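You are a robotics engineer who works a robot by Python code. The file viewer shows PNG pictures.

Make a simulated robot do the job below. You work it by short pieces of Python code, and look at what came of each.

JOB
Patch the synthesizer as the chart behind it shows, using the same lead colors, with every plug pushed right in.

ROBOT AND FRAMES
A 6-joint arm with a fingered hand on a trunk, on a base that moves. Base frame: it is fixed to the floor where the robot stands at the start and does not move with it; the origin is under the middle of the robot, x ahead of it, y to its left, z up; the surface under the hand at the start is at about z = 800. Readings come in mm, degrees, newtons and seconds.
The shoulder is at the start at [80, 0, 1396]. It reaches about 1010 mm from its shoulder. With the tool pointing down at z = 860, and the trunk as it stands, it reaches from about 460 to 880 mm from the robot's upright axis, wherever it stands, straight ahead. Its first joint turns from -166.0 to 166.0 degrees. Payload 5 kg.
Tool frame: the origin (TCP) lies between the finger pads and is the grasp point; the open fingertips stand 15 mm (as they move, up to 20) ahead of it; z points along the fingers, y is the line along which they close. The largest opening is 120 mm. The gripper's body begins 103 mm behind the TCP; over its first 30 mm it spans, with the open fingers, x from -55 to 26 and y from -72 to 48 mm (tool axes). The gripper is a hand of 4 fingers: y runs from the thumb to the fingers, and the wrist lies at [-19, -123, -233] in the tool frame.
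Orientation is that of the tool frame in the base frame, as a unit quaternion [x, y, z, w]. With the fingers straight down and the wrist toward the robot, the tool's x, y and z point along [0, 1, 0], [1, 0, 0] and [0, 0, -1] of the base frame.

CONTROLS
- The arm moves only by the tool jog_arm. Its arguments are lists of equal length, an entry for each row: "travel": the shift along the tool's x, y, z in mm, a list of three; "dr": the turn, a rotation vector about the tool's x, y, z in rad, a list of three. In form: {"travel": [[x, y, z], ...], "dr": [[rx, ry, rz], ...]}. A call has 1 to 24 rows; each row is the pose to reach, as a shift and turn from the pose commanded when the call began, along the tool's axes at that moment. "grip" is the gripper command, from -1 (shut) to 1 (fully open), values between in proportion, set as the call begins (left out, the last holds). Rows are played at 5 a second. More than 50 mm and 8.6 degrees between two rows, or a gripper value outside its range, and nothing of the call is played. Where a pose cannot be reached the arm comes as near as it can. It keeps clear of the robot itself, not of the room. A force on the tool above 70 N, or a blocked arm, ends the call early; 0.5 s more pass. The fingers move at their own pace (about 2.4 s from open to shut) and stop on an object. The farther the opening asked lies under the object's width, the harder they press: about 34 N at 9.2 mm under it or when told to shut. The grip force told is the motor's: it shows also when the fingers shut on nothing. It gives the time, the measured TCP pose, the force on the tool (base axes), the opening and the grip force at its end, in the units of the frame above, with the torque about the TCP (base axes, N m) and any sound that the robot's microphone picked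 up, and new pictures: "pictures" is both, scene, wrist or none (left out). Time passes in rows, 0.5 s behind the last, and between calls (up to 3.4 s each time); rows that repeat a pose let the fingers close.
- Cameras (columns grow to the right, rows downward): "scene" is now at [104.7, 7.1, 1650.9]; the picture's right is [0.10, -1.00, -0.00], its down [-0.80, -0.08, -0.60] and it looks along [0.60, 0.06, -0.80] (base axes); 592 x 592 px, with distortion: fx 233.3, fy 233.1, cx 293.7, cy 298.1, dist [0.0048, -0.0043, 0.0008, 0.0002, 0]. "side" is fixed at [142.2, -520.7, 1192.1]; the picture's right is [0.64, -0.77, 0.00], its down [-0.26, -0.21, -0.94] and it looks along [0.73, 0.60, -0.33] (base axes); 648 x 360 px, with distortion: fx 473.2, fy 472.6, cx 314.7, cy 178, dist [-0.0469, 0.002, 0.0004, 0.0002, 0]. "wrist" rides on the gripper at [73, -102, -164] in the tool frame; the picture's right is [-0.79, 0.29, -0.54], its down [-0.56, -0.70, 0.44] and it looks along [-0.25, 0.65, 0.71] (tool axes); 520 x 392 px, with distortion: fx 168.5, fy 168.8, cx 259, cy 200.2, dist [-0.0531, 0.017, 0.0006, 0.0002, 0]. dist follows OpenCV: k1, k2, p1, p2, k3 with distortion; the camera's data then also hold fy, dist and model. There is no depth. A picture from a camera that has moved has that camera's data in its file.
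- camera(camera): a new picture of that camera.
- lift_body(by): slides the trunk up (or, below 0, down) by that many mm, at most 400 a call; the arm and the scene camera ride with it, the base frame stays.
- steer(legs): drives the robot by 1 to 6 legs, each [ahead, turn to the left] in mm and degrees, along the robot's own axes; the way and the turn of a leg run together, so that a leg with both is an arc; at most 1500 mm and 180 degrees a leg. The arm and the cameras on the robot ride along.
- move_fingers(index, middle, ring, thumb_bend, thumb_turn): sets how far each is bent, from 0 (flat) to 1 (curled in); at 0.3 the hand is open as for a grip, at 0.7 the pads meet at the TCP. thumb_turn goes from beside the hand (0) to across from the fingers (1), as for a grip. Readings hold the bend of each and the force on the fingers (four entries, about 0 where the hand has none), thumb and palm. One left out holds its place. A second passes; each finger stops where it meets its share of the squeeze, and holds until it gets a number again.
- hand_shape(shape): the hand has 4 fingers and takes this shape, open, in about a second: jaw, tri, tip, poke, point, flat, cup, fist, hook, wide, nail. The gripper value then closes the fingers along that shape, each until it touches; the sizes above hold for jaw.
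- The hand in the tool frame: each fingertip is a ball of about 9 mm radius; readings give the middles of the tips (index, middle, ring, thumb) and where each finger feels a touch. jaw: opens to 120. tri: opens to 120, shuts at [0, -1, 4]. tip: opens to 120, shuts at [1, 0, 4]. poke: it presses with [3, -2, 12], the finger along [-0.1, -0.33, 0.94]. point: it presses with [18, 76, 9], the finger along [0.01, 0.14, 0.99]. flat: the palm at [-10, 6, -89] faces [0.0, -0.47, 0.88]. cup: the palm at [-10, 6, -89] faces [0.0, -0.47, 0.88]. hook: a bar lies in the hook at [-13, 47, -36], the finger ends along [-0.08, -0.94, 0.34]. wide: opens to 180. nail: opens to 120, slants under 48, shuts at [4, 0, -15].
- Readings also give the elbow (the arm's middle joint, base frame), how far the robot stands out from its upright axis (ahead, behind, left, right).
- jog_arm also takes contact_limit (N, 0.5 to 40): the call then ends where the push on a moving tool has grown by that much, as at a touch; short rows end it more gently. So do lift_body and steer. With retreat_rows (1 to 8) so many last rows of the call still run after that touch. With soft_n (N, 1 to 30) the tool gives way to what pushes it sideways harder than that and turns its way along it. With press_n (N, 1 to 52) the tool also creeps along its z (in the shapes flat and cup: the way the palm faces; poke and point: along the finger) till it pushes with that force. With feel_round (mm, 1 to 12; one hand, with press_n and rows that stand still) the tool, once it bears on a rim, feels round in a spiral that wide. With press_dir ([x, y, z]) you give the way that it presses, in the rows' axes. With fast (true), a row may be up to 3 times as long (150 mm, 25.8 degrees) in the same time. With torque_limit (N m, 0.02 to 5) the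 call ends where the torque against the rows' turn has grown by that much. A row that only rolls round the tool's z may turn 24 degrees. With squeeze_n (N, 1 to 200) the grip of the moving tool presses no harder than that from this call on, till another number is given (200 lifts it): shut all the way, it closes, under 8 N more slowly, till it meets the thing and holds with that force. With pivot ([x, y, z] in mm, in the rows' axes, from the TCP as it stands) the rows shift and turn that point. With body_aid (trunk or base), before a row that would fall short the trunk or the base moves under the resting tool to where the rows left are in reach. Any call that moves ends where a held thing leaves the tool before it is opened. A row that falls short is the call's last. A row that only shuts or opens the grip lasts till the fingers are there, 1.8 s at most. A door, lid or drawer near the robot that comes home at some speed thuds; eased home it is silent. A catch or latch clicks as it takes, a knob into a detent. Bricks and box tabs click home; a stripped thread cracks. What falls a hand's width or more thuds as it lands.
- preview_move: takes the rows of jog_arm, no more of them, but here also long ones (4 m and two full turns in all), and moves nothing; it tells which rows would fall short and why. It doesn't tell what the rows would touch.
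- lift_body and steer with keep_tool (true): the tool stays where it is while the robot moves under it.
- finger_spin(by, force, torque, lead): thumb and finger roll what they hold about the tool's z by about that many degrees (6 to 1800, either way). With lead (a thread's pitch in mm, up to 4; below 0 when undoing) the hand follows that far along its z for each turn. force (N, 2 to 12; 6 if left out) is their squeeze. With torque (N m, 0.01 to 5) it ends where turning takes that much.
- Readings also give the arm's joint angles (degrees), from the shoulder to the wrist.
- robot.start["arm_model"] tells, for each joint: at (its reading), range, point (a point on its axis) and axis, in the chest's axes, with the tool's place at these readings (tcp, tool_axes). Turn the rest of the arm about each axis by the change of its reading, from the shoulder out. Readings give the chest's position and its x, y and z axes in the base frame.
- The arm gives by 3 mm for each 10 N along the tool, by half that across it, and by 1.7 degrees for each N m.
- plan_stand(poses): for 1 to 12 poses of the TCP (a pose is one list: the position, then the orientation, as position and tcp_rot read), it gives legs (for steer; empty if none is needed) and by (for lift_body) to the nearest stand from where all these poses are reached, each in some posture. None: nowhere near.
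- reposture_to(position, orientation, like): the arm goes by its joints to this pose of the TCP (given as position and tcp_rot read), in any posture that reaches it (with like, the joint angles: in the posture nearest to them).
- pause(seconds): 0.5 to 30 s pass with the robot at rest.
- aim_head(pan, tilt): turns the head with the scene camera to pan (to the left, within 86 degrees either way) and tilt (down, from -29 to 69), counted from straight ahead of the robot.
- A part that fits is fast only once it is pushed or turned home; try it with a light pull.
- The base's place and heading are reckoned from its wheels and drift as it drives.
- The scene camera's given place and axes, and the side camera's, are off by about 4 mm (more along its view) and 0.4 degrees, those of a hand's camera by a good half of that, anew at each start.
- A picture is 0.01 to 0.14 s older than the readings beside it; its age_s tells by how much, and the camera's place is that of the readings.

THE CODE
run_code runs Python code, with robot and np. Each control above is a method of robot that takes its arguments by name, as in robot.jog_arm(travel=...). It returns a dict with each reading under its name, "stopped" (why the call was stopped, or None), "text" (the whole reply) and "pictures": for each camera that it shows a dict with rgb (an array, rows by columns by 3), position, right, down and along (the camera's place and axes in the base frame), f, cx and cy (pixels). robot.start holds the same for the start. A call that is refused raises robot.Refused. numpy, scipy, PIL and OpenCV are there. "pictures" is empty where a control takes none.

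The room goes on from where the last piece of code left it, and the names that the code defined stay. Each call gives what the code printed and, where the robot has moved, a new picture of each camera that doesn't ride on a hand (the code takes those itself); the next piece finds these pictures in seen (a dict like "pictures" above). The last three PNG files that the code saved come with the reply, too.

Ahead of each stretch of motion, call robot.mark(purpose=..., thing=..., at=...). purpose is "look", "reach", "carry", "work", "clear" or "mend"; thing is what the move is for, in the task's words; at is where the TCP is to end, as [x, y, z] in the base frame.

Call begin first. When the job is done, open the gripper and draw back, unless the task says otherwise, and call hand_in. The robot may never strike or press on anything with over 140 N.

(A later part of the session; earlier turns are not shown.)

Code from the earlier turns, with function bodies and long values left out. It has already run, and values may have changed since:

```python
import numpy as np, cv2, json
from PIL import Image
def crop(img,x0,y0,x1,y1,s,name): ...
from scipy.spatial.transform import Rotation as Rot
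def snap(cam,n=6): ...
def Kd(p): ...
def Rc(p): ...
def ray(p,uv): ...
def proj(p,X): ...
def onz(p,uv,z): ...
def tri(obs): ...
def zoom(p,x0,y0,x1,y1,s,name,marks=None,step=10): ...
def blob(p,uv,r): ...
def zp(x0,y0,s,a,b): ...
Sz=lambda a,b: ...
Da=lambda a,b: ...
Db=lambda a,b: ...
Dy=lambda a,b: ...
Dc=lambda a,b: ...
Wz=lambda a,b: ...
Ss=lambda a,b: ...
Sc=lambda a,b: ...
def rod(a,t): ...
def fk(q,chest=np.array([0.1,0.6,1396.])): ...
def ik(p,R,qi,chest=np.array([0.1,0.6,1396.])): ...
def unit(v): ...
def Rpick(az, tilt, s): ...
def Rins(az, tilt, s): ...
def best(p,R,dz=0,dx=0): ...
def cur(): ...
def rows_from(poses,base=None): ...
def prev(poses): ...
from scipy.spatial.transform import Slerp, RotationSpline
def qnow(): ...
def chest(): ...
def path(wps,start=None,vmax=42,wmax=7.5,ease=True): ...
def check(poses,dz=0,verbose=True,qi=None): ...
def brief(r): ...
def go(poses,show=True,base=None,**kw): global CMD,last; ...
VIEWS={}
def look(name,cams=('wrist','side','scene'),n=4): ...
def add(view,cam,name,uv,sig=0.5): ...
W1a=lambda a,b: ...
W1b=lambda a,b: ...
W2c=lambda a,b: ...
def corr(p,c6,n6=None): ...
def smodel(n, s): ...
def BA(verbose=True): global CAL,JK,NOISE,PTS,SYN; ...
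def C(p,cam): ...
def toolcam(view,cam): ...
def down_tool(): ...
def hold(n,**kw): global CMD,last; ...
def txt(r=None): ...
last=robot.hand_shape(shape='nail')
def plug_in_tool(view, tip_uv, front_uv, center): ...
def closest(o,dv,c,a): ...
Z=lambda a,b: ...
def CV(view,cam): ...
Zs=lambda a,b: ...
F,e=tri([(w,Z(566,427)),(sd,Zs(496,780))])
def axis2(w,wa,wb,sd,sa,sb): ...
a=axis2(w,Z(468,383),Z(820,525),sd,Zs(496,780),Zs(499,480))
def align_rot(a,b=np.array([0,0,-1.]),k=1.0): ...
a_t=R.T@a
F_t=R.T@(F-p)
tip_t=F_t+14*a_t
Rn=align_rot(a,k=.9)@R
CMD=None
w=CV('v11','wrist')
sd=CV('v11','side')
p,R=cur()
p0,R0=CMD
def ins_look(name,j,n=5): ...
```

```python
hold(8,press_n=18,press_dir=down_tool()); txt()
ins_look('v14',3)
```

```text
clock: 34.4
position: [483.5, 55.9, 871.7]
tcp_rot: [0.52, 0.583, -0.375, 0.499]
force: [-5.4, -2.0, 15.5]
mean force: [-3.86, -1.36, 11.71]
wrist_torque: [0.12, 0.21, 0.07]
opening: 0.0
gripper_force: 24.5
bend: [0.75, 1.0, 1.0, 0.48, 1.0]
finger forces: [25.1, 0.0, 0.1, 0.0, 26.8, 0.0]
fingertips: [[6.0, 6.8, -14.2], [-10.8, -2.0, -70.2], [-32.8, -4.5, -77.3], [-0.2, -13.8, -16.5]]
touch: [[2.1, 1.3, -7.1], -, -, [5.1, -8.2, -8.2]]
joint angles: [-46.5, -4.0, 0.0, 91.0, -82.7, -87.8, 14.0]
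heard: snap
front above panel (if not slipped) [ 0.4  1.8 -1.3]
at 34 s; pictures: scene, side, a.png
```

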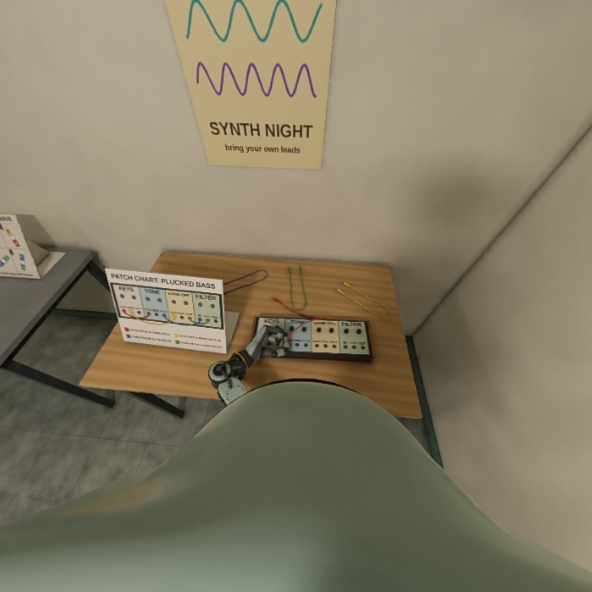

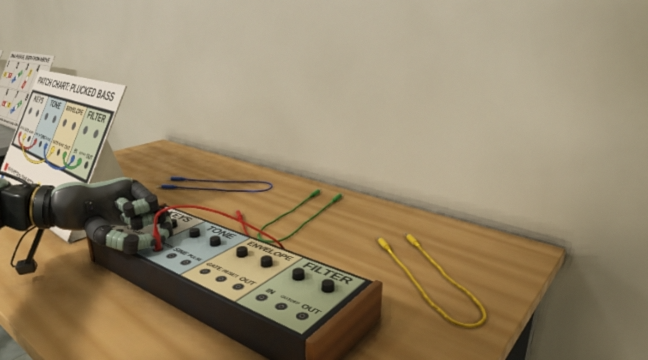

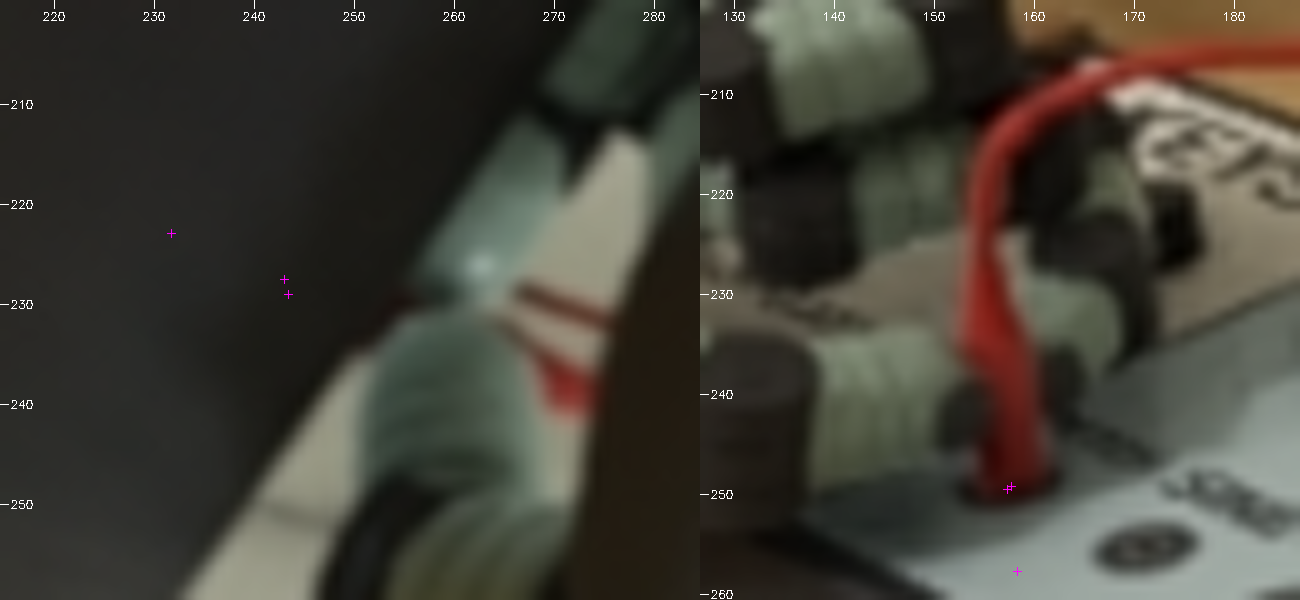

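```python
p0,R0=cur()
go([(p0+[-.4,-.1,2],R0),(p0+[-.8,-.3,4],R0),(p0+[-1,-.3,5],R0),(p0+[-1,-.3,5],R0)],show=False); txt()
ins_look('v15',3)
```

```text
clock: 35.4
position: [482.6, 55.5, 872.4]
tcp_rot: [0.519, 0.583, -0.378, 0.498]
force: [-4.9, 0.8, 2.9]
wrist_torque: [0.0, 0.12, 0.02]
opening: 0.0
gripper_force: 25.2
bend: [0.75, 1.0, 1.0, 0.48, 1.0]
finger forces: [25.1, 0.0, 0.1, 0.0, 25.3, 0.0]
fingertips: [[7.2, 7.2, -14.3], [-10.9, -2.8, -70.4], [-32.8, -4.5, -77.3], [2.5, -13.9, -16.3]]
touch: [[3.2, 1.3, -9.6], -, -, [5.9, -8.5, -7.8]]
joint angles: [-46.5, -4.2, 0.0, 91.6, -82.6, -87.8, 13.4]
front above panel (if not slipped) [-0.6  1.4 -0.6]
at 35 s; pictures: scene, side, a.png
```

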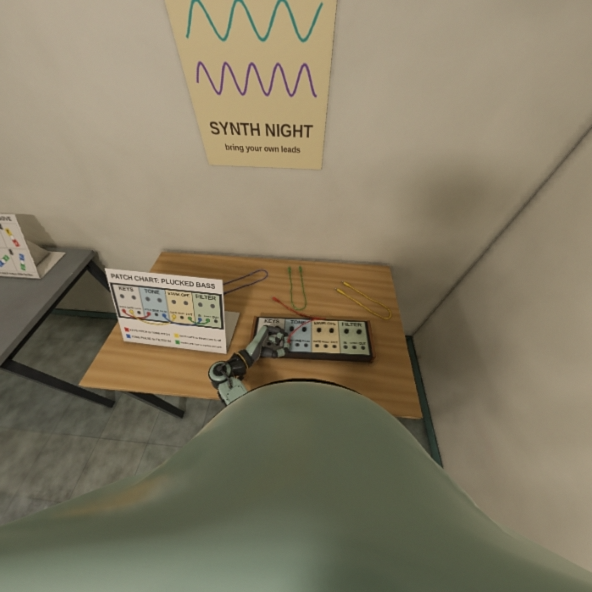

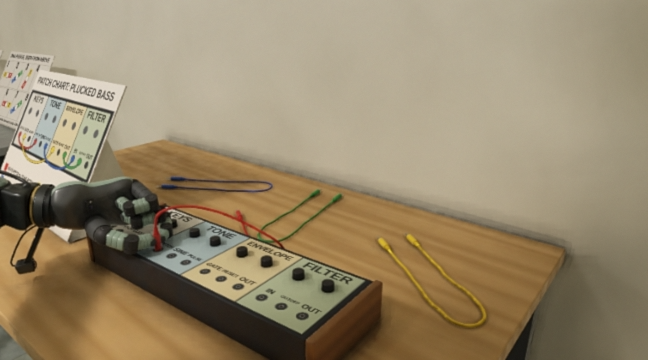

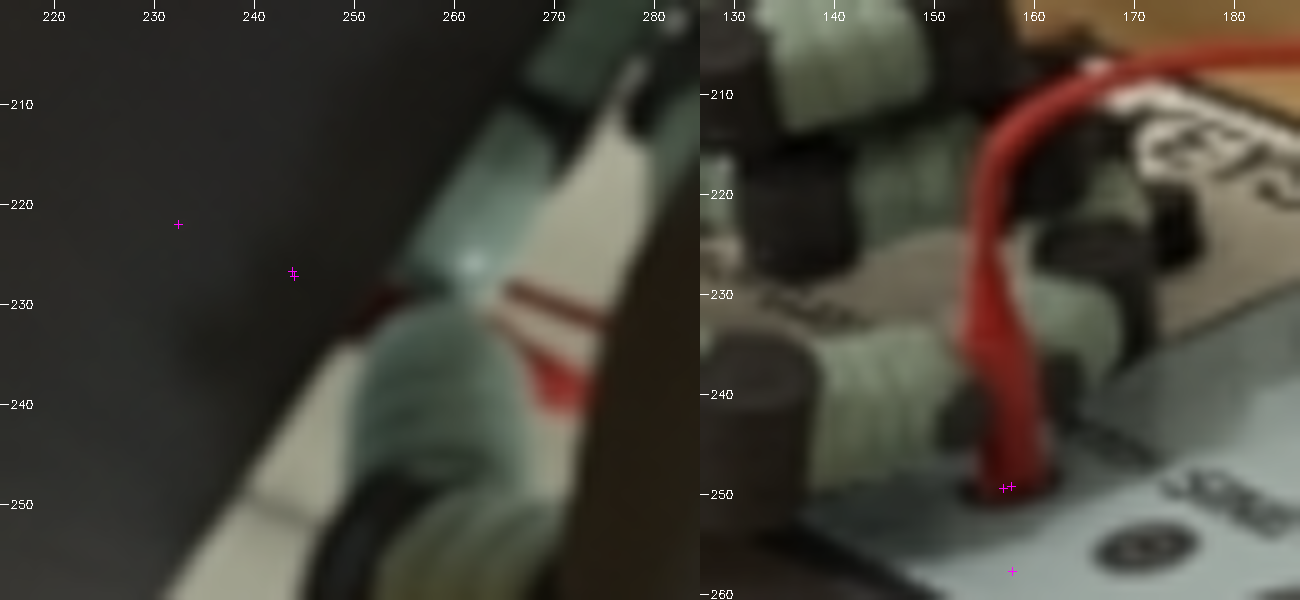

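```python
p0,R0=CMD
go([(p0+[-.7,0,1.2],R0),(p0+[-1.2,0,2.2],R0),(p0+[-1.2,0,2.2],R0)],show=False); txt()
V16=look('v16',cams=('side','scene'),n=8)
zoom(V16['side'],140,170,350,270,6,'a.png')
zoom(V16['scene'],250,255,350,335,10,'b.png')
```

```text
clock: 36.5
position: [481.8, 53.7, 872.8]
tcp_rot: [0.518, 0.583, -0.379, 0.498]
force: [-0.1, -0.1, -0.6]
wrist_torque: [-0.03, 0.01, 0.01]
opening: 0.0
gripper_force: 26.0
bend: [0.75, 1.0, 1.0, 0.48, 1.0]
finger forces: [26.5, 0.0, 0.0, 0.0, 24.3, 0.0]
fingertips: [[6.3, 7.8, -14.4], [-10.9, -2.8, -70.4], [-32.8, -4.5, -77.3], [3.6, -13.8, -16.3]]
touch: [[5.3, 1.1, -8.9], -, -, [4.9, -8.0, -8.7]]
joint angles: [-46.7, -4.4, 0.0, 91.9, -82.7, -88.1, 13.2]
at 36 s; pictures: scene, side, a.png, b.png
```

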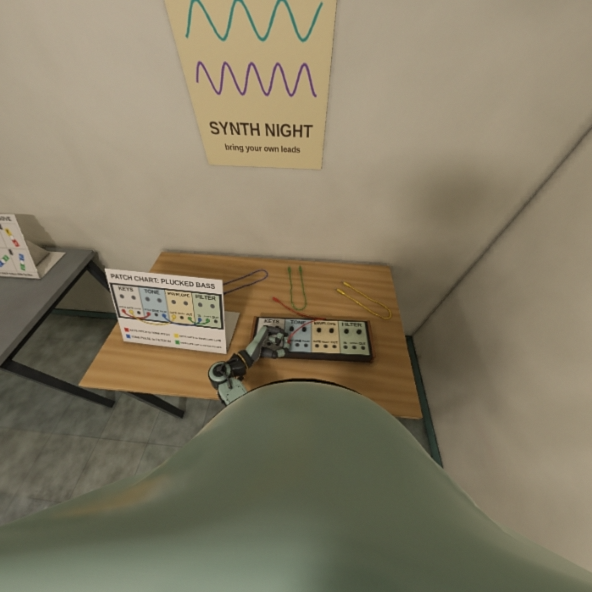

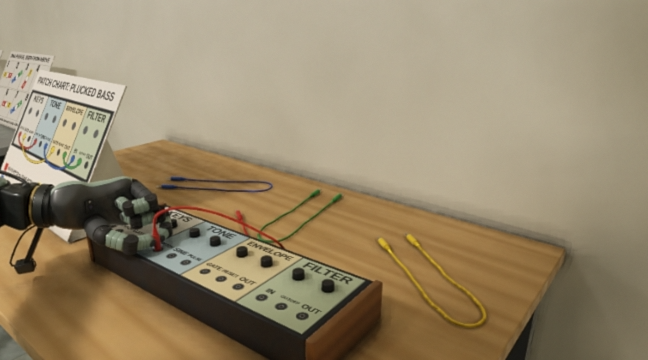

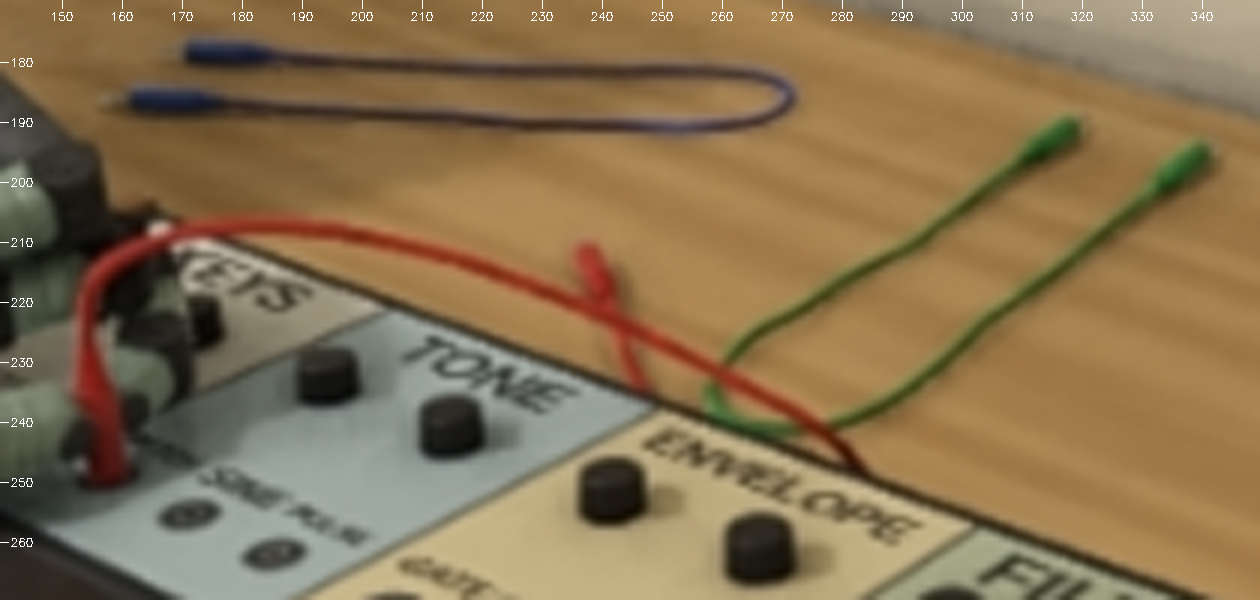

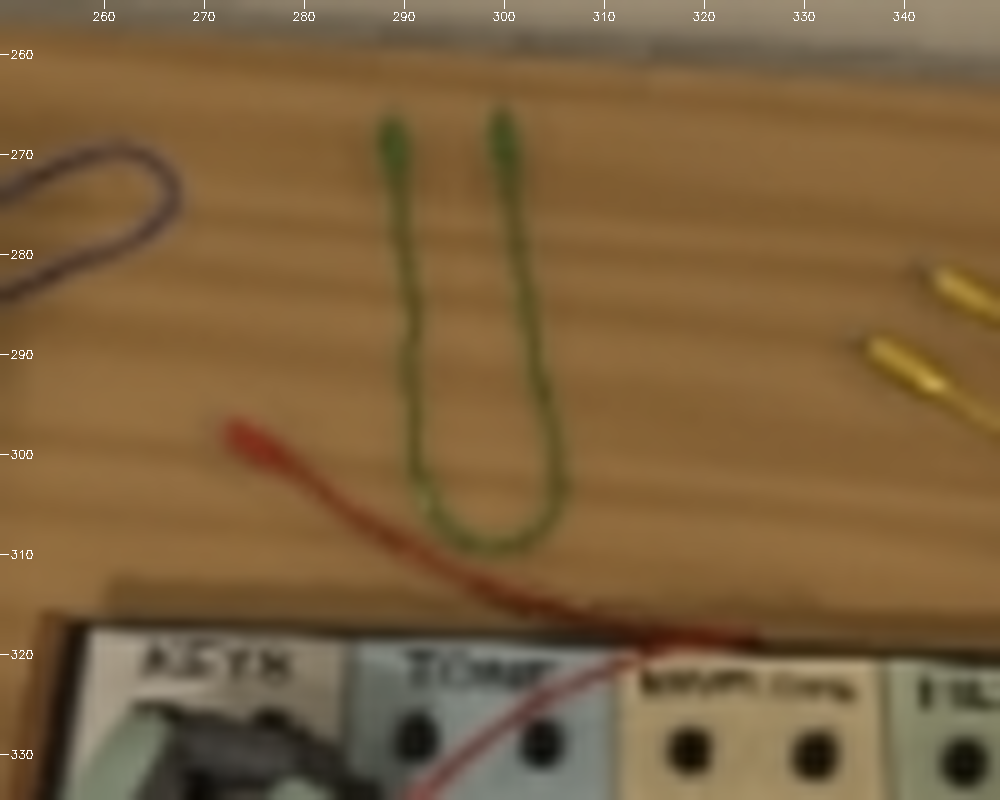

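```python
p0,R0=CMD
go([(p0+[0,0,1.3],R0)]*2,show=False); txt()
sd=CV('v16','side'); sc=CV('v16','scene')
A=lambda a,b:zp(140,170,6,a,b); B=lambda a,b:zp(250,255,10,a,b)
print(tri([(sd,A(588,254)),(sc,B(231,431))]),onz(sd,[A(588,254),A(606,298),A(644,385)],805.5),onz(sc,[B(231,431),B(292,461),B(360,522)],805.5))
for uv in [(153,214),(165,208),(182,207),(215,213),(250,226),(275,240)]: print(uv,[onz(sd,uv,z)[0].round(0) for z in (920,890,860)])
print(onz(sc,[B(420,795),B(500,735),B(600,675),B(680,640)],900).round(0))
```

```text
clock: 37.0
position: [481.7, 53.7, 872.7]
tcp_rot: [0.518, 0.584, -0.379, 0.497]
force: [-0.7, 0.1, -3.5]
wrist_torque: [-0.04, 0.08, 0.02]
opening: 0.0
gripper_force: 25.0
bend: [0.75, 1.0, 1.0, 0.48, 1.0]
finger forces: [28.1, 0.0, 0.1, 0.1, 25.7, 0.1]
fingertips: [[6.3, 7.8, -14.4], [-10.9, -2.8, -70.4], [-32.8, -4.5, -77.3], [3.6, -13.8, -16.3]]
touch: [[2.2, 1.2, -9.5], -, -, [4.8, -8.2, -8.8]]
joint angles: [-46.7, -4.4, 0.0, 92.0, -82.6, -88.1, 13.1]
(array([723.97066094, 162.13102148, 803.31693922]), [array([-0.2,  0.1]), array([ 0. , -0.1])]) [[721.34384907 158.50860838 805.5       ]
 [701.22243428 127.28784574 805.5       ]
 [665.75461495  70.9874004  805.5       ]] [[721.89947076 161.84663142 805.5       ]
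 [708.06457364 132.14656806 805.5       ]
 [678.2491873   97.91359529 805.5       ]]
(153, 214) [array([469.,  45., 920.]), array([505., 107., 890.]), array([541., 169., 860.])]
(165, 208) [array([493.,  50., 920.]), array([531., 113., 890.]), array([569., 176., 860.])]
(182, 207) [array([511.,  34., 920.]), array([551.,  95., 890.]), array([591., 156., 860.])]
(215, 213) [array([528., -20., 920.]), array([570.,  35., 890.]), array([612.,  90., 860.])]
(250, 226) [array([530., -90., 920.]), array([572., -43., 890.]), array([615.,   5., 860.])]
(275, 240) [array([ 522., -144.,  920.]), array([ 563., -102.,  890.]), array([605., -61., 860.])]
[[498.  52. 900.]
 [525.  25. 900.]
 [554.  -9. 900.]
 [573. -38. 900.]]
at 37 s; pictures: scene, side
```

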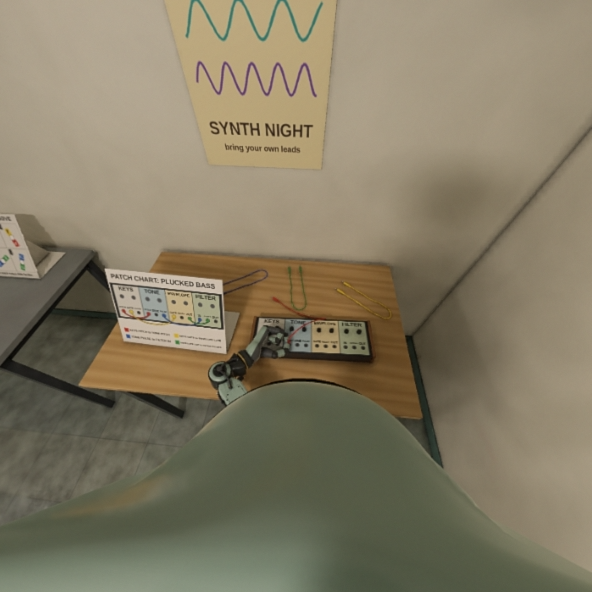

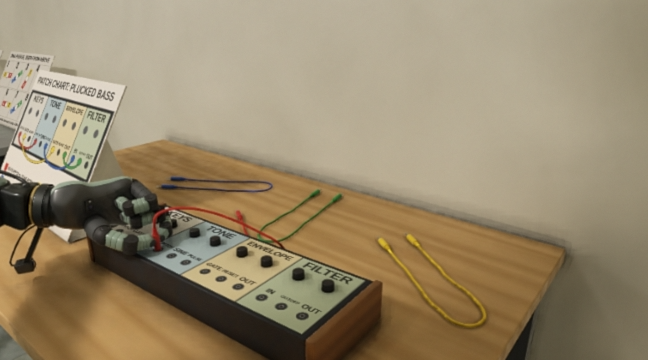

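```python
def slerp(Ra,Rb,f): return Slerp([0,1],Rot.from_matrix([Ra,Rb]))(f).as_matrix()
def dirv(az): return np.array([np.cos(np.radians(az)),np.sin(np.radians(az)),0])
PIN=np.array([3.8,-1.5,-15.0]); OPEN=24/60-1
def grasp_pose(front,az,tilt=17,back=18.5):
    R=Rpick(az,tilt,1); c=np.r_[front[:2],808.8]-back*dirv(az); return c-R@PIN,R
robot.mark(purpose='clear',thing='red lead plug in TONE PITCH',at=[478,80,885])
p0,R0=CMD
go([(p0-[0,0,1.2],R0)]*3,show=False,grip=OPEN); print(last['opening'],last['force'],last['finger forces'])
g,Rg=grasp_pose(np.array([722,160.]),61)
p0,R0=CMD
pp=path([(p0+[-4,22,8],R0),(np.array([505,108,930.]),slerp(R0,Rg,.2)),(np.array([620,130,925.]),slerp(R0,Rg,.7)),(g+[0,0,60],Rg),(g+[0,0,28],Rg)],start=CMD,vmax=36,wmax=7.8)
o=check(pp); print(prev(pp))
```

```text
20.2 [0.6, -0.7, -0.2] [0.1, 0.0, 0.0, 0.2, 0.1, 0.0]
[478.  72. 884.] [-49.  -3.  93. -83. -90.  12.] err 0.0 elb [ 90.  12. 988.] wr [312. 268. 944.] cam [349. 227. 841.]
[481.  91. 902.] [-50.  -1.  96. -80. -93.  12.] err 0.0 elb [ 99.  23. 988.] wr [320. 285. 979.] cam [358. 253. 873.]
[493. 102. 922.] [-48.   1. 101. -76. -94.  11.] err 0.0 elb [111.  36. 990.] wr [ 337.  290. 1021.] cam [376. 271. 912.]
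[507. 109. 930.] [-46.   3. 103. -72. -95.  13.] err 0.0 elb [122.  45. 992.] wr [ 355.  289. 1050.] cam [395. 282. 940.]
[521. 114. 930.] [-44.   5. 104. -67. -95.  16.] err 0.0 elb [133.  51. 994.] wr [ 373.  283. 1069.] cam [414. 288. 959.]
[536. 117. 930.] [-41.   6. 105. -62. -94.  19.] err 0.0 elb [143.  56. 996.] wr [ 392.  273. 1086.] cam [435. 291. 979.]
[553. 120. 929.] [-38.   8. 106. -57. -94.  22.] err 0.0 elb [155.  59. 998.] wr [ 411.  261. 1102.] cam [457. 290. 998.]
[571. 123. 928.] [-35.  10. 106. -52. -93.  25.] err 0.0 elb [ 166.   61. 1001.] wr [ 431.  246. 1115.] cam [ 480.  286. 1016.]
[590. 126. 927.] [-32.  11. 106. -46. -91.  28.] err 0.0 elb [ 179.   61. 1004.] wr [ 451.  229. 1126.] cam [ 503.  279. 1034.]
[610. 128. 926.] [-28.  13. 106. -40. -90.  32.] err 0.0 elb [ 191.   60. 1007.] wr [ 470.  211. 1134.] cam [ 526.  271. 1049.]
[632. 132. 923.] [-25.  14. 104. -35. -88.  35.] err 0.0 elb [ 204.   59. 1011.] wr [ 492.  193. 1138.] cam [ 550.  261. 1062.]
[662. 136. 910.] [-22.  16. 100. -29. -83.  40.] err 0.0 elb [ 220.   56. 1016.] wr [ 520.  176. 1130.] cam [ 582.  250. 1063.]
[690. 140. 892.] [-19.  18.  94. -24. -78.  44.] err 0.0 elb [ 234.   53. 1021.] wr [ 546.  159. 1112.] cam [ 611.  238. 1056.]
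[711. 143. 868.] [-16.  19.  89. -18. -71.  48.] err 0.0 elb [ 241.   47. 1023.] wr [ 563.  140. 1087.] cam [ 632.  223. 1041.]
[715. 144. 838.] [-15.  18.  85. -16. -65.  51.] err 0.0 elb [ 236.   41. 1021.] wr [ 565.  128. 1056.] cam [ 636.  212. 1017.]
[715. 144. 821.] [-15.  18.  82. -16. -63.  52.] err 0.0 elb [ 235.   41. 1020.] wr [ 565.  128. 1038.] cam [ 636.  212. 1000.]
every row is in reach
fingertips at the last pose, as now bent (base frame): [[731.0, 136.0, 837.0], [697.0, 121.0, 881.0], [683.0, 101.0, 883.0], [695.0, 154.0, 838.0]]
at 38 s; pictures: scene, side
```

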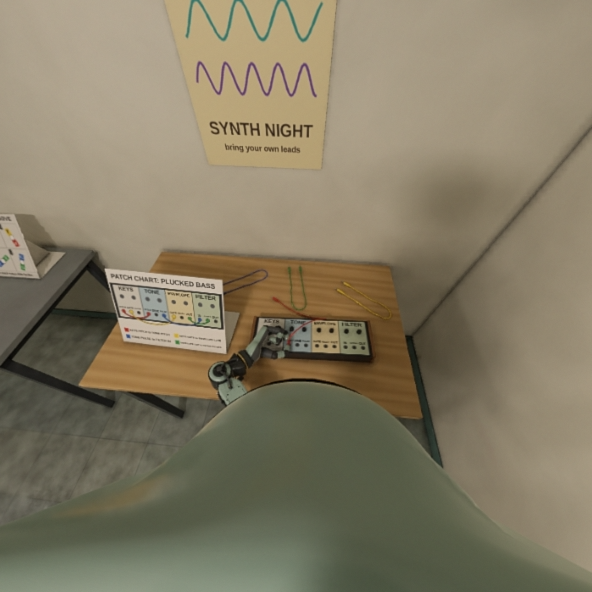

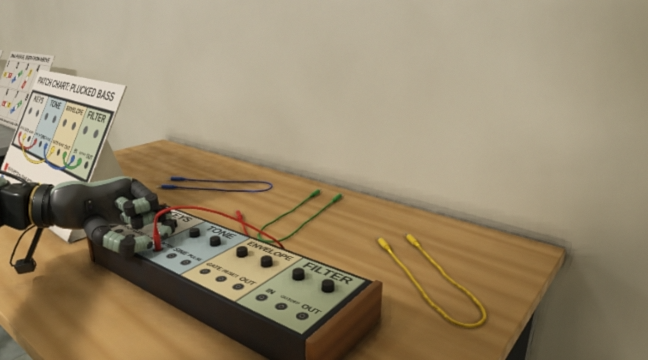

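```python
sd=CV('v2','side'); sc=CV('v0','scene')
TR,e=tri([(sd,(127,84.5)),(sc,Sc(893,175))]); print('chart top right',TR,e)
BR=onz(sc,[Sc(920,690)],800)[0]; BL=onz(sc,[Sc(200,603)],800)[0]; print(BR,BL)
cu=unit(BL-BR); cv_=unit((TR-BR)-((TR-BR)@cu)*cu); cH=(TR-BR)@cv_; cn_=np.cross(cu,cv_); print(cu,cv_,cH,(TR-BR)@cu)
def box_d(X,o,A,lo,hi):
    l=(X-o)@A; dd=np.maximum(np.maximum(lo-l,l-hi),0); out=np.linalg.norm(dd,axis=1)
    ins=np.minimum(l-lo,hi-l).min(1); return np.where(out>0,out,-ins)
def seg_d(X,pl):
    pl=np.array(pl,float); best_=np.full(len(X),1e9)
    for a,b in zip(pl[:-1],pl[1:]):
        t=np.clip((X-a)@(b-a)/((b-a)@(b-a)),0,1); best_=np.minimum(best_,np.linalg.norm(X-a-t[:,None]*(b-a),axis=1))
    return best_
Rs_=Rot.from_euler('z',SYN[3],degrees=True).as_matrix()
HAND={'itip':([4.5,14,-14],9),'iDIP':([6,30,-24],10),'iPIP':([9,45,-43],11),'iprox':([12,38,-68],12),'iMCP':([13,30,-92],15),'ttip':([3,-18,-16.5],10),'tIP':([1,-42,-19],11.5),'tmid':([0,-48,-40],12),'tMCP':([-2,-53,-62],14),'tmeta':([-2,-45,-90],17),
 'mPIP':([-18,36,-38],10),'mDIP':([-14,8,-38],10),'rPIP':([-42,32,-39],10.5),'rDIP':([-36,8,-42],10),'rprox':([-42,32,-68],12),'rMCP':([-40,30,-95],16),'palm':([-15,0,-115],36),'palm2':([-17,-30,-140],40),'flange':([-19,-70,-165],42),'w2':([-19,-98,-200],45),'wrist':([-19,-123,-233],55),'cam':([73,-102,-164],20),'camb':([78,-112,-176],20),'brk':([40,-92,-170],12)}
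HN=list(HAND); HP=np.array([HAND[k][0] for k in HN],float); HR=np.array([HAND[k][1] for k in HN],float)
CABLES={'red':[JK[3],JK[3]+[0,0,50],[490,58,918],[515,35,920],[560,-20,900],[605,-70,860]]}
def clear(poses,dz=0,qi=None,dx=0,sub=2,quiet=False):
    q=qnow() if qi is None else qi; ch=chest()+[dx,0,dz]; res={}; emax=0; qs=[]
    full=[]
    for i,(p,R) in enumerate(poses):
        if i: full+= [((1-f)*poses[i-1][0]+f*p,slerp(poses[i-1][1],R,f),i) for f in np.arange(1,sub)/sub]
        full.append((p,R,i))
    for p,R,i in full:
        q,e=ik(p,R,q,ch); emax=max(emax,e); qs.append(q); jp=fk(q,ch)[2]
        X=np.vstack([p+HP@R.T,[jp[2]]+[jp[3]+(jp[4]-jp[3])*f for f in (-.3,0,.25,.5,.75)]]); rr=np.r_[HR,85,62,55,50,47,45]; nn=HN+['elbow','fa0','fa1','fa2','fa3','fa4']
        D={'chart':box_d(X,BR,np.c_[cu,cv_,cn_],np.array([-3,0,-4]),np.array([430,cH,4])),
           'strut':seg_d(X,[[600,330,803],BR+cv_*cH*.7+cu*30]) if False else box_d(X,np.zeros(3),np.eye(3),np.array([500,325,800]),np.array([590,700,930])),
           'synth':box_d(X,SYN[:3],Rs_,np.array([-33,-230,-54]),np.array([118,230,0.5])),
           'knobs':np.min([np.linalg.norm(X-smodel('K%d'%k,SYN)-[0,0,-2],axis=1)-11 for k in range(8)],0),
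           'table':np.where(X[:,0]>285-rr,X[:,2]-799.5,999),'wall':1000-X[:,0]}
        for k,pl in CABLES.items(): D[k]=seg_d(X,pl)-4
        for k,dv in D.items():
            dv=dv-rr; m=dv.argmin()
            if k not in res or dv[m]<res[k][0]: res[k]=(round(float(dv[m]),1),nn[m],i)
    qs=np.array(qs)
    if not quiet: print('ik err',round(emax,1),'q min',qs.min(0).round(0),'q max',qs.max(0).round(0),'end',qs[-1].round(0)); print(res)
    return res,emax,qs
clear(pp)
pp=path([(p0+[-4,20,8],R0),(np.array([482,84,935.]),slerp(R0,Rg,.15)),(np.array([545,78,955.]),slerp(R0,Rg,.5)),(np.array([650,105,925.]),slerp(R0,Rg,.85)),(g+[-2,-2,60],Rg),(g+[0,0,28],Rg)],start=CMD,vmax=36,wmax=7.8)
clear(pp); print(len(pp),prev(pp))
```

```text
chart top right [ 590.71558171  292.11892088 1064.53479013] [array([-0.5,  0.3]), array([ 0.1, -0.3])]
[443.37713154 300.72740625 800.        ] [454.08656311 722.57161691 800.        ]
[0.02537899 0.9996779  0.        ] [ 0.48686221 -0.01236005  0.87339133] 302.8823173360385 -4.866410813156949
ik err 0.0 q min [-50.  -3.  82. -83. -95.  11.] q max [-15.  19. 106. -16. -63.  52.] end [-15.  18.  82. -16. -63.  52.]
{'chart': (18.7, 'camb', 11), 'strut': (66.8, 'cam', 6), 'synth': (19.2, 'ttip', 0), 'knobs': (20.3, 'iPIP', 0), 'table': (18.4, 'camb', 0), 'wall': (236.9, 'iPIP', 15), 'red': (14.7, 'itip', 0)}
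ik err 0.0 q min [-49.  -3.  82. -83. -95.   9.] q max [-15.  18. 117. -16. -63.  52.] end [-15.  18.  82. -16. -63.  52.]
{'chart': (55.9, 'camb', 14), 'strut': (108.6, 'palm2', 1), 'synth': (19.1, 'ttip', 0), 'knobs': (20.2, 'iPIP', 0), 'table': (18.4, 'camb', 0), 'wall': (236.9, 'iPIP', 16), 'red': (14.6, 'itip', 0)}
17 every row is in reach
fingertips at the last pose, as now bent (base frame): [[731.0, 136.0, 837.0], [697.0, 121.0, 881.0], [683.0, 101.0, 883.0], [695.0, 154.0, 838.0]]
at 38 s; pictures: scene, side
```

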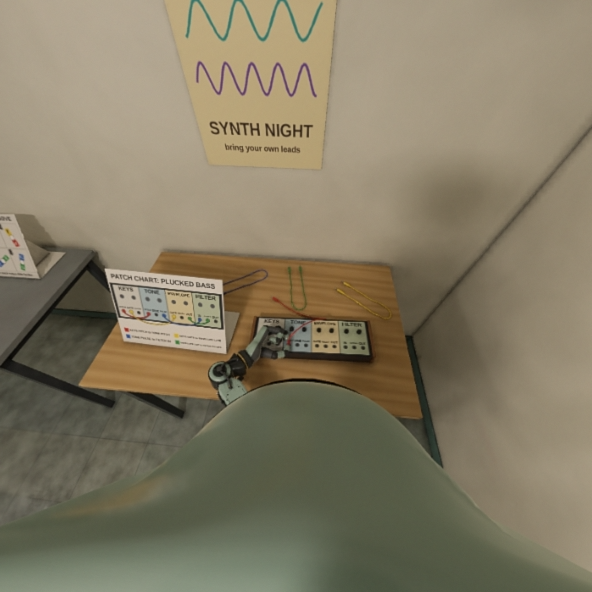

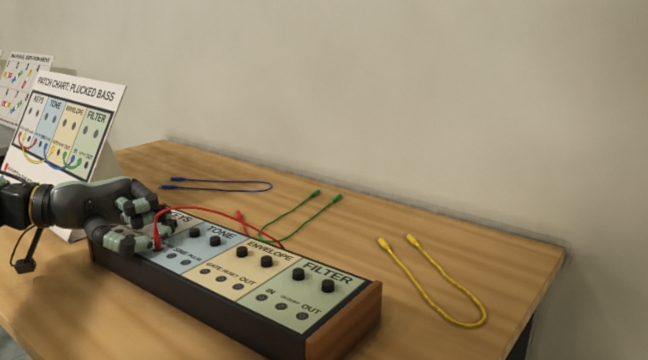

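```python
TILT=19
g,Rg=grasp_pose(np.array([722,160.]),61,TILT)
pp=path([(p0+[-4,20,8],R0),(np.array([482,84,935.]),slerp(R0,Rg,.15)),(np.array([545,78,955.]),slerp(R0,Rg,.5)),(np.array([650,105,925.]),slerp(R0,Rg,.85)),(g+[-2,-2,60],Rg),(g+[0,0,24],Rg)],start=CMD,vmax=36,wmax=7.8)
robot.mark(purpose='reach',thing='second red plug',at=g.round().tolist())
go(pp,show=False); txt()
def pick_look(name,front,az):
    V=look(name,cams=('wrist','side'),n=4); w=CV(name,'wrist'); f=np.r_[front[:2],804.7]
    zoom(w,210,190,310,270,12,'a.png',marks=proj(w,[f+14*dirv(az),f,f-28*dirv(az)]))
pick_look('v17',[722,160.],61)
zoom(VIEWS['v17']['side'],120,190,300,280,7,'b.png')
```

```text
clock: 42.0
position: [716.0, 142.1, 811.0]
tcp_rot: [0.851, 0.501, 0.139, -0.081]
force: [-0.7, -0.4, 0.3]
wrist_torque: [0.01, 0.0, -0.01]
opening: 25.4
gripper_force: 0.1
bend: [0.72, 0.93, 0.95, 0.48, 1.0]
finger forces: [0.1, 0.1, 0.0, 0.0, 0.0, 0.0]
fingertips: [[4.3, 22.2, -15.2], [-11.5, -4.2, -55.8], [-32.7, -8.0, -65.3], [3.6, -21.4, -18.0]]
joint angles: [-14.0, 16.9, 0.0, 80.7, -15.2, -59.4, 52.5]
at 42 s; pictures: scene, side, a.png, b.png
```

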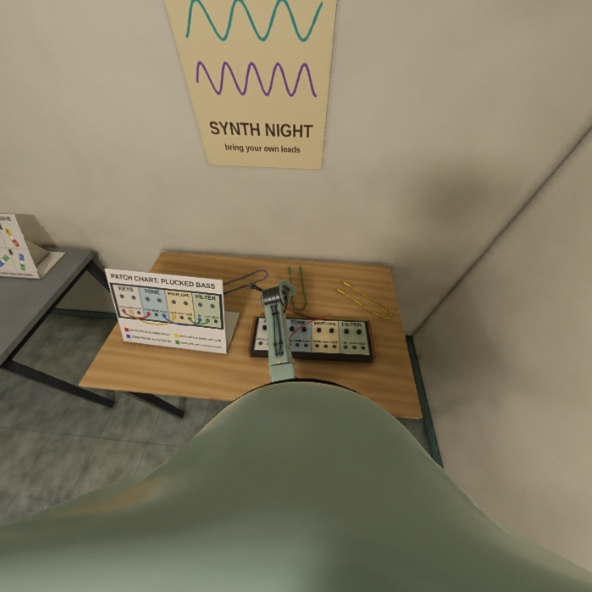

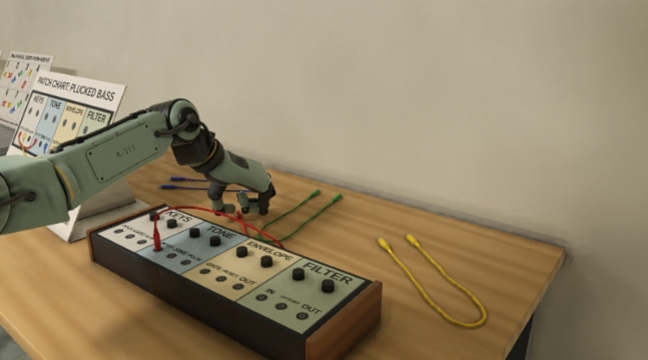

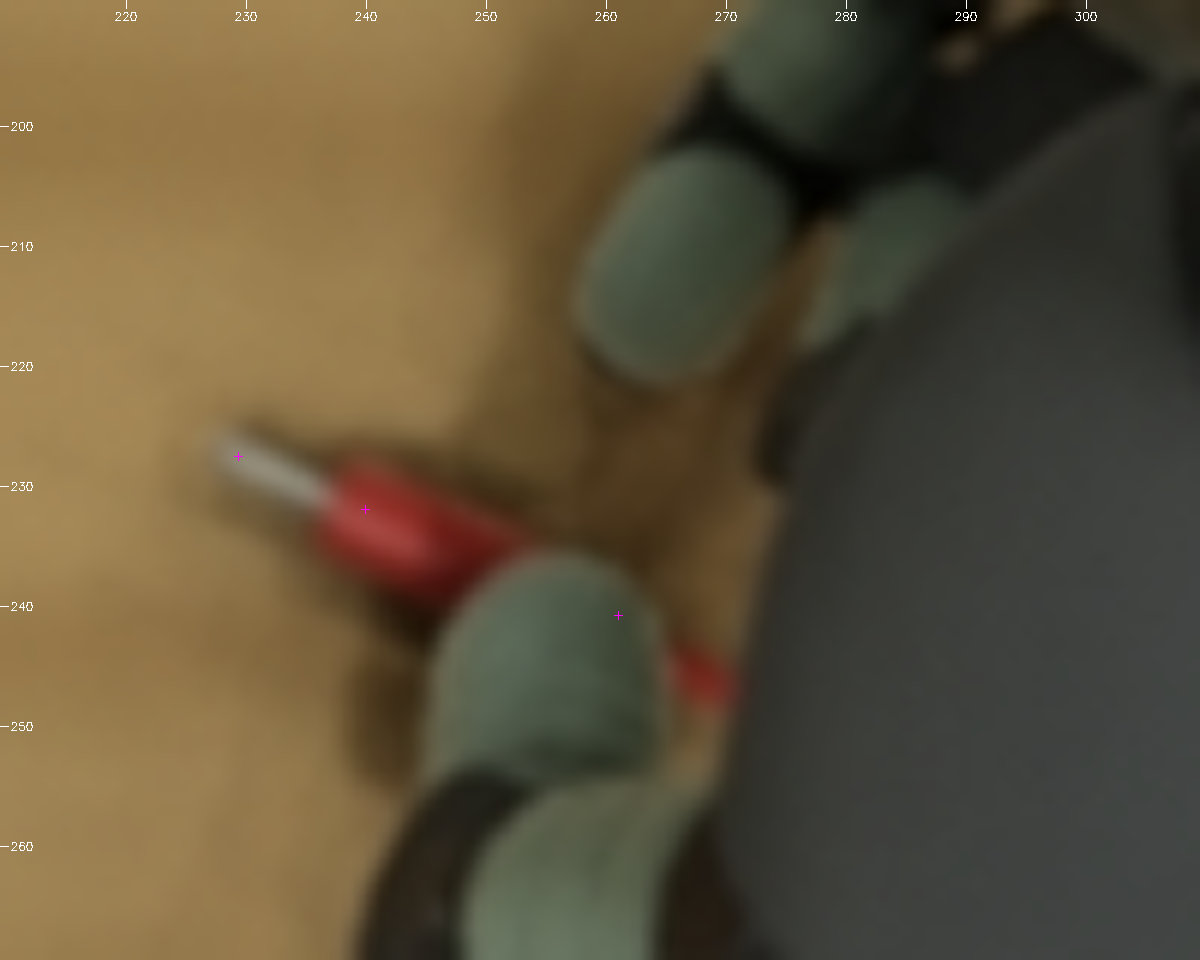

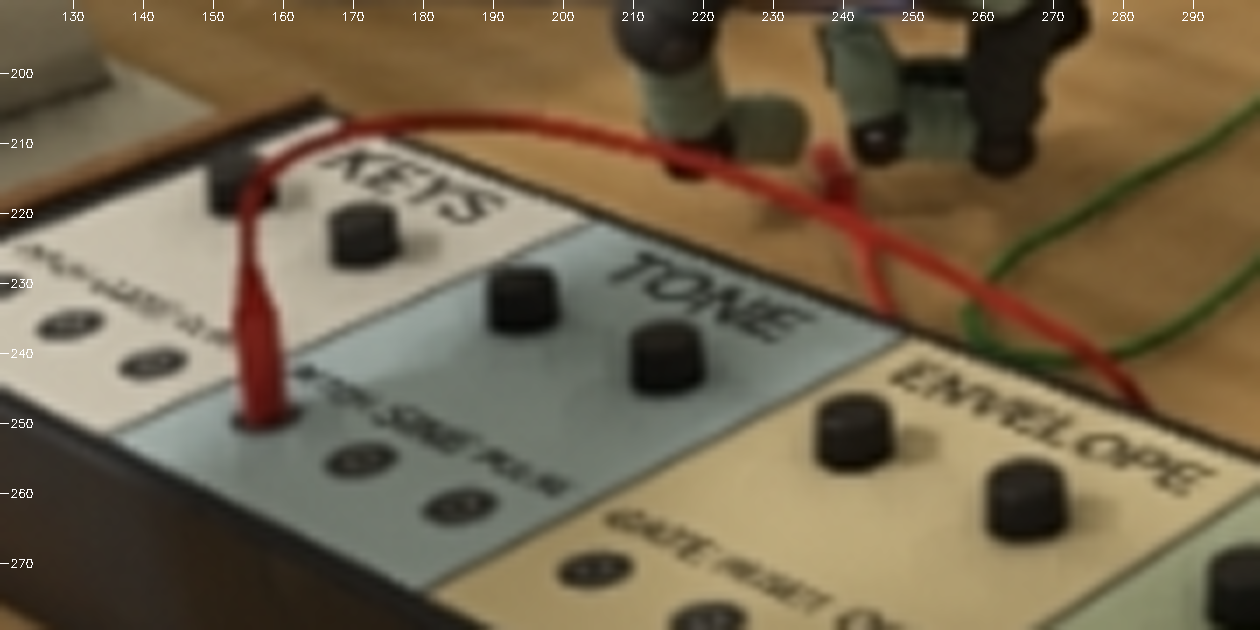

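```python
CMD=None
F_nom=np.array([3,-2.8,-10.0])
def ins_pose(j,az,T=71,h=0):
    R=Rins(az,T,1); return JK[j]+[0,0,18.5+h]-R@F_nom,R
def nb_clear(j,az,others,T=71):
    p,R=ins_pose(j,az,T); X=p+HP@R.T
    # add midpoints along the fingers
    links=[('itip','iDIP'),('iDIP','iPIP'),('iPIP','iprox'),('ttip','tIP'),('tIP','tmid'),('tmid','tMCP'),('mPIP','mDIP'),('rPIP','rDIP')]
    X=np.vstack([X]+[(X[HN.index(a)]+X[HN.index(b)])/2 for a,b in links]); rr=np.r_[HR,[min(HAND[a][1],HAND[b][1]) for a,b in links]]
    m=[]
    for o in others:
        m.append(min((seg_d(X,[JK[o],JK[o]+[0,0,28]])-5-rr).min(),(seg_d(X,[JK[o],JK[o]+[0,0,52],JK[o]+[15,0,66],JK[o]+[50,0,66]])-2.5-rr).min()))
    return round(min(m),0)
azs=list(range(-100,41,10))
print('az',azs)
for j,oth in [(2,[4]),(2,[1,4]),(6,[4]),(6,[4,9]),(6,[4,7]),(7,[4]),(7,[4,6]),(7,[6,9]),(7,[6,10]),(9,[4,10]),(9,[6,10]),(9,[7]),(9,[7,10]),(10,[9]),(10,[4,11]),(10,[6,11]),(11,[10]),(11,[4]),(11,[6])]:
    print(j,oth,[int(nb_clear(j-1,a,[o-1 for o in oth])) for a in azs])
for j,a in [(2,15),(6,0),(6,15),(6,25),(7,10),(7,25),(9,10),(9,25),(10,25),(11,25),(11,-90),(10,-90),(9,-90)]:
    p,R=ins_pose(j-1,a); print(j,a,best(p,R)[:2],prev([(p+[30,0,120],R),(p,R)]).split('\n')[0])
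```

```text
az [-100, -90, -80, -70, -60, -50, -40, -30, -20, -10, 0, 10, 20, 30, 40]
2 [4] [61, 64, 64, 61, 57, 50, 43, 36, 29, 24, 19, 15, 9, 2, -8]
2 [1, 4] [0, 2, 0, -4, -7, -9, -10, -9, -11, -8, -4, 1, 5, 2, -8]
6 [4] [-11, -8, -4, 2, -5, -10, -13, -10, -2, 8, 16, 23, 28, 34, 40]
6 [4, 9] [-11, -8, -4, 2, -5, -10, -13, -10, -2, 8, 16, 23, 28, 26, 20]
6 [4, 7] [-11, -8, -4, 2, -5, -10, -13, -10, -2, 1, -6, -13, -12, -11, -5]
7 [4] [-25, -25, -17, -5, 1, 11, 21, 29, 33, 39, 47, 57, 66, 72, 78]
7 [4, 6] [-25, -25, -17, -5, 0, -3, -5, -9, -10, -6, -1, 6, 12, 16, 19]
7 [6, 9] [1, -1, 0, 2, 0, -3, -5, -9, -10, -6, -1, 6, 2, -5, -11]
7 [6, 10] [1, -1, 0, 2, 0, -3, -5, -9, -10, -6, -1, 6, 12, 16, 19]
9 [4, 10] [9, 19, 33, 30, 28, 25, 20, 14, 7, 1, -6, -13, -12, -11, -5]
9 [6, 10] [-25, -25, -17, -5, 1, 11, 20, 14, 7, 1, -6, -13, -12, -11, -5]
9 [7] [-11, -8, -4, 2, -5, -10, -13, -10, -2, 8, 16, 23, 28, 34, 40]
9 [7, 10] [-11, -8, -4, 2, -5, -10, -13, -10, -2, 1, -6, -13, -12, -11, -5]
10 [9] [1, -1, 0, 2, 0, -3, -5, -9, -10, -6, -1, 6, 12, 16, 19]
10 [4, 11] [23, 25, 25, 22, 20, 17, 14, 9, 5, 0, -5, -9, -11, -7, -3]
10 [6, 11] [-10, 2, 17, 22, 20, 17, 14, 9, 5, 0, -5, -9, -11, -7, -3]
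11 [10] [0, 2, 0, -4, -7, -9, -10, -9, -11, -8, -4, 1, 5, 8, 11]
11 [4] [37, 70, 96, 111, 125, 136, 147, 157, 168, 173, 179, 186, 195, 204, 211]
11 [6] [13, 27, 40, 54, 64, 76, 85, 98, 105, 110, 116, 124, 133, 142, 148]
2 15 (array([   8.,  -21.,  111.,   73.,  -63., -160.]), np.float64(0.0)) would fall short: row 2 (row 2: the arm would meet the robot's body; short by 98.0 mm and 0.0 degrees; the last pose is in reach with the trunk moved by 150.0 mm; with body_aid the robot looks for a place from which the rows are in reach)
6 0 (array([  31.,  -20.,  111.,   74.,  -71., -162.]), np.float64(0.0)) would fall short: row 1, 2 (row 1: the arm would meet the robot's body; short by 61.0 mm and 28.0 degrees; the last pose is in reach with the trunk moved by 150.0 mm; with body_aid the robot looks for a place from which the rows are in reach)
6 15 (array([  36.,  -12.,  105.,   75.,  -90., -166.]), np.float64(0.0)) every row is in reach
6 25 (array([  36.,   -6.,   99.,   75., -100., -168.]), np.float64(0.0)) every row is in reach
7 10 (array([  41.,  -11.,  104.,   75.,  -90., -166.]), np.float64(0.0)) every row is in reach
7 25 (array([  41.,   -3.,   96.,   75., -105., -169.]), np.float64(0.0)) every row is in reach
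9 10 (array([  49.,   -5.,   98.,   75.,  -98., -167.]), np.float64(0.0)) every row is in reach
9 25 (array([  48.,    4.,   88.,   75., -111., -172.]), np.float64(0.0)) every row is in reach
10 25 (array([  51.,    9.,   82., -106.,  114.,    6.]), np.float64(0.0)) would fall short: row 2 (row 2: joint 5, 6 at its end (1 is at the shoulder); short by 7.0 mm and 0.0 degrees; another posture of the arm reaches the last pose; with body_aid the robot looks for a place from which the rows are in reach)
11 25 (array([  53.,   12.,   77., -107.,  115.,    4.]), np.float64(2.8)) would fall short: row 1, 2 (row 1: joint 5 at its end (1 is at the shoulder); short by 6.0 mm and 2.0 degrees; the last pose is in reach with the trunk moved by 50.0 mm; with body_aid the robot looks for a place from which the rows are in reach)
11 -90 (array([ -5., -12., 105., -71., -58.,  -1.]), np.float64(0.0)) every row is in reach
10 -90 (array([-11., -12., 104., -72., -64.,   1.]), np.float64(0.0)) every row is in reach
9 -90 (array([-19., -11., 103., -73., -71.,   4.]), np.float64(0.0)) every row is in reach
at 42 s; pictures: scene, side
```

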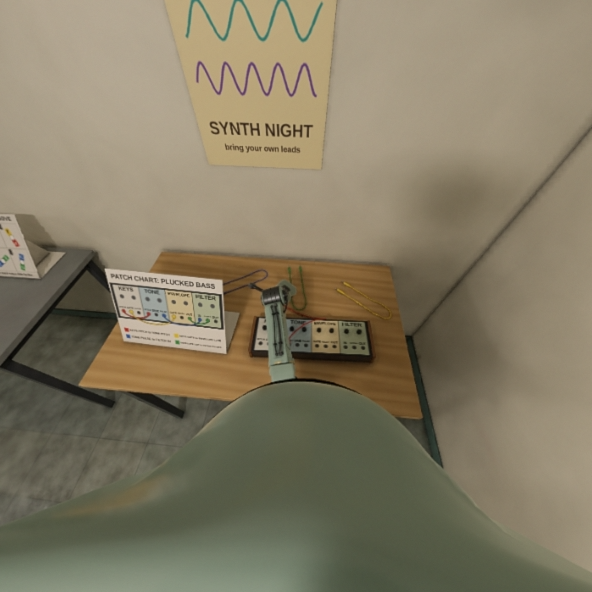

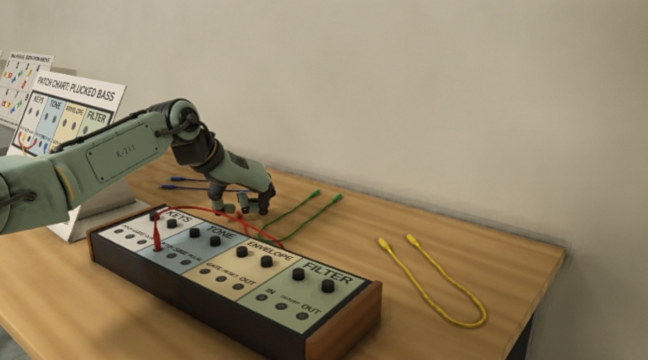

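```python
def measure_plug(name,tip,front,back=None):
    w=CV(name,'wrist'); Z=lambda a:zp(210,190,12,*a)
    P=onz(w,[Z(tip),Z(front)]+([Z(back)] if back else []),804.7)
    v=P[0]-P[-1]; az=np.degrees(np.arctan2(v[1],v[0])); print(P.round(1),'az',round(az,1)); return P[1],az
def pinch(front,az,tilt=None,back=18.5,side=0.):
    global CMD
    g,Rg=grasp_pose(front,az,tilt or TILT,back); g=g+Rg[:,1]*side; CMD=None
    p0,R0=cur(); h=p0[2]-g[2]
    ps=[(g+[0,0,max(h-5,12)],slerp(R0,Rg,.7)),(g+[0,0,8],Rg),(g+[0,0,3],Rg)]
    go(ps,show=False); CMD=None
    hold(3,press_n=3,press_dir=down_tool()); print('down',last['position'],last['force'],last['finger forces'],last.get('touch'))
    hold(4,grip=-1,squeeze_n=12,press_n=3,press_dir=down_tool()); txt()
f,az=measure_plug('v17',(222,443),(333,497),(705,678))
pinch(f,az)
V=look('v18',cams=('wrist',)); zoom(V['wrist'],210,190,310,270,10,'a.png')
```

```text
[[730.4 173.7 804.7]
 [723.6 163.1 804.7]
 [700.9 127.8 804.7]] az 57.3
down [715.4, 147.3, 794.6] [-1.5, 0.0, 3.4] [0.3, 0.1, 0.0, 0.1, 3.0, 0.1] [[-2.6, 14.9, -6.8], None, None, [-2.6, -19.9, -7.4]]
clock: 45.4
position: [715.6, 147.4, 794.3]
tcp_rot: [0.866, 0.472, 0.144, -0.081]
force: [-0.6, 1.1, 3.1]
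mean force: [-0.12, 0.51, 3.25]
wrist_torque: [-0.05, 0.01, -0.01]
opening: 3.7
gripper_force: 12.7
bend: [0.75, 0.94, 0.96, 0.48, 1.0]
finger forces: [4.3, 0.0, 0.0, 0.0, 6.2, 0.0]
fingertips: [[5.9, 8.1, -15.6], [-10.9, -4.6, -58.1], [-33.3, -8.1, -67.1], [3.0, -14.6, -16.9]]
touch: [[3.8, 0.7, -13.0], -, -, [1.8, -8.1, -11.4]]
joint angles: [-15.6, 17.3, 0.0, 77.4, -18.9, -58.0, 59.5]
at 46 s; pictures: scene, side, a.png
```

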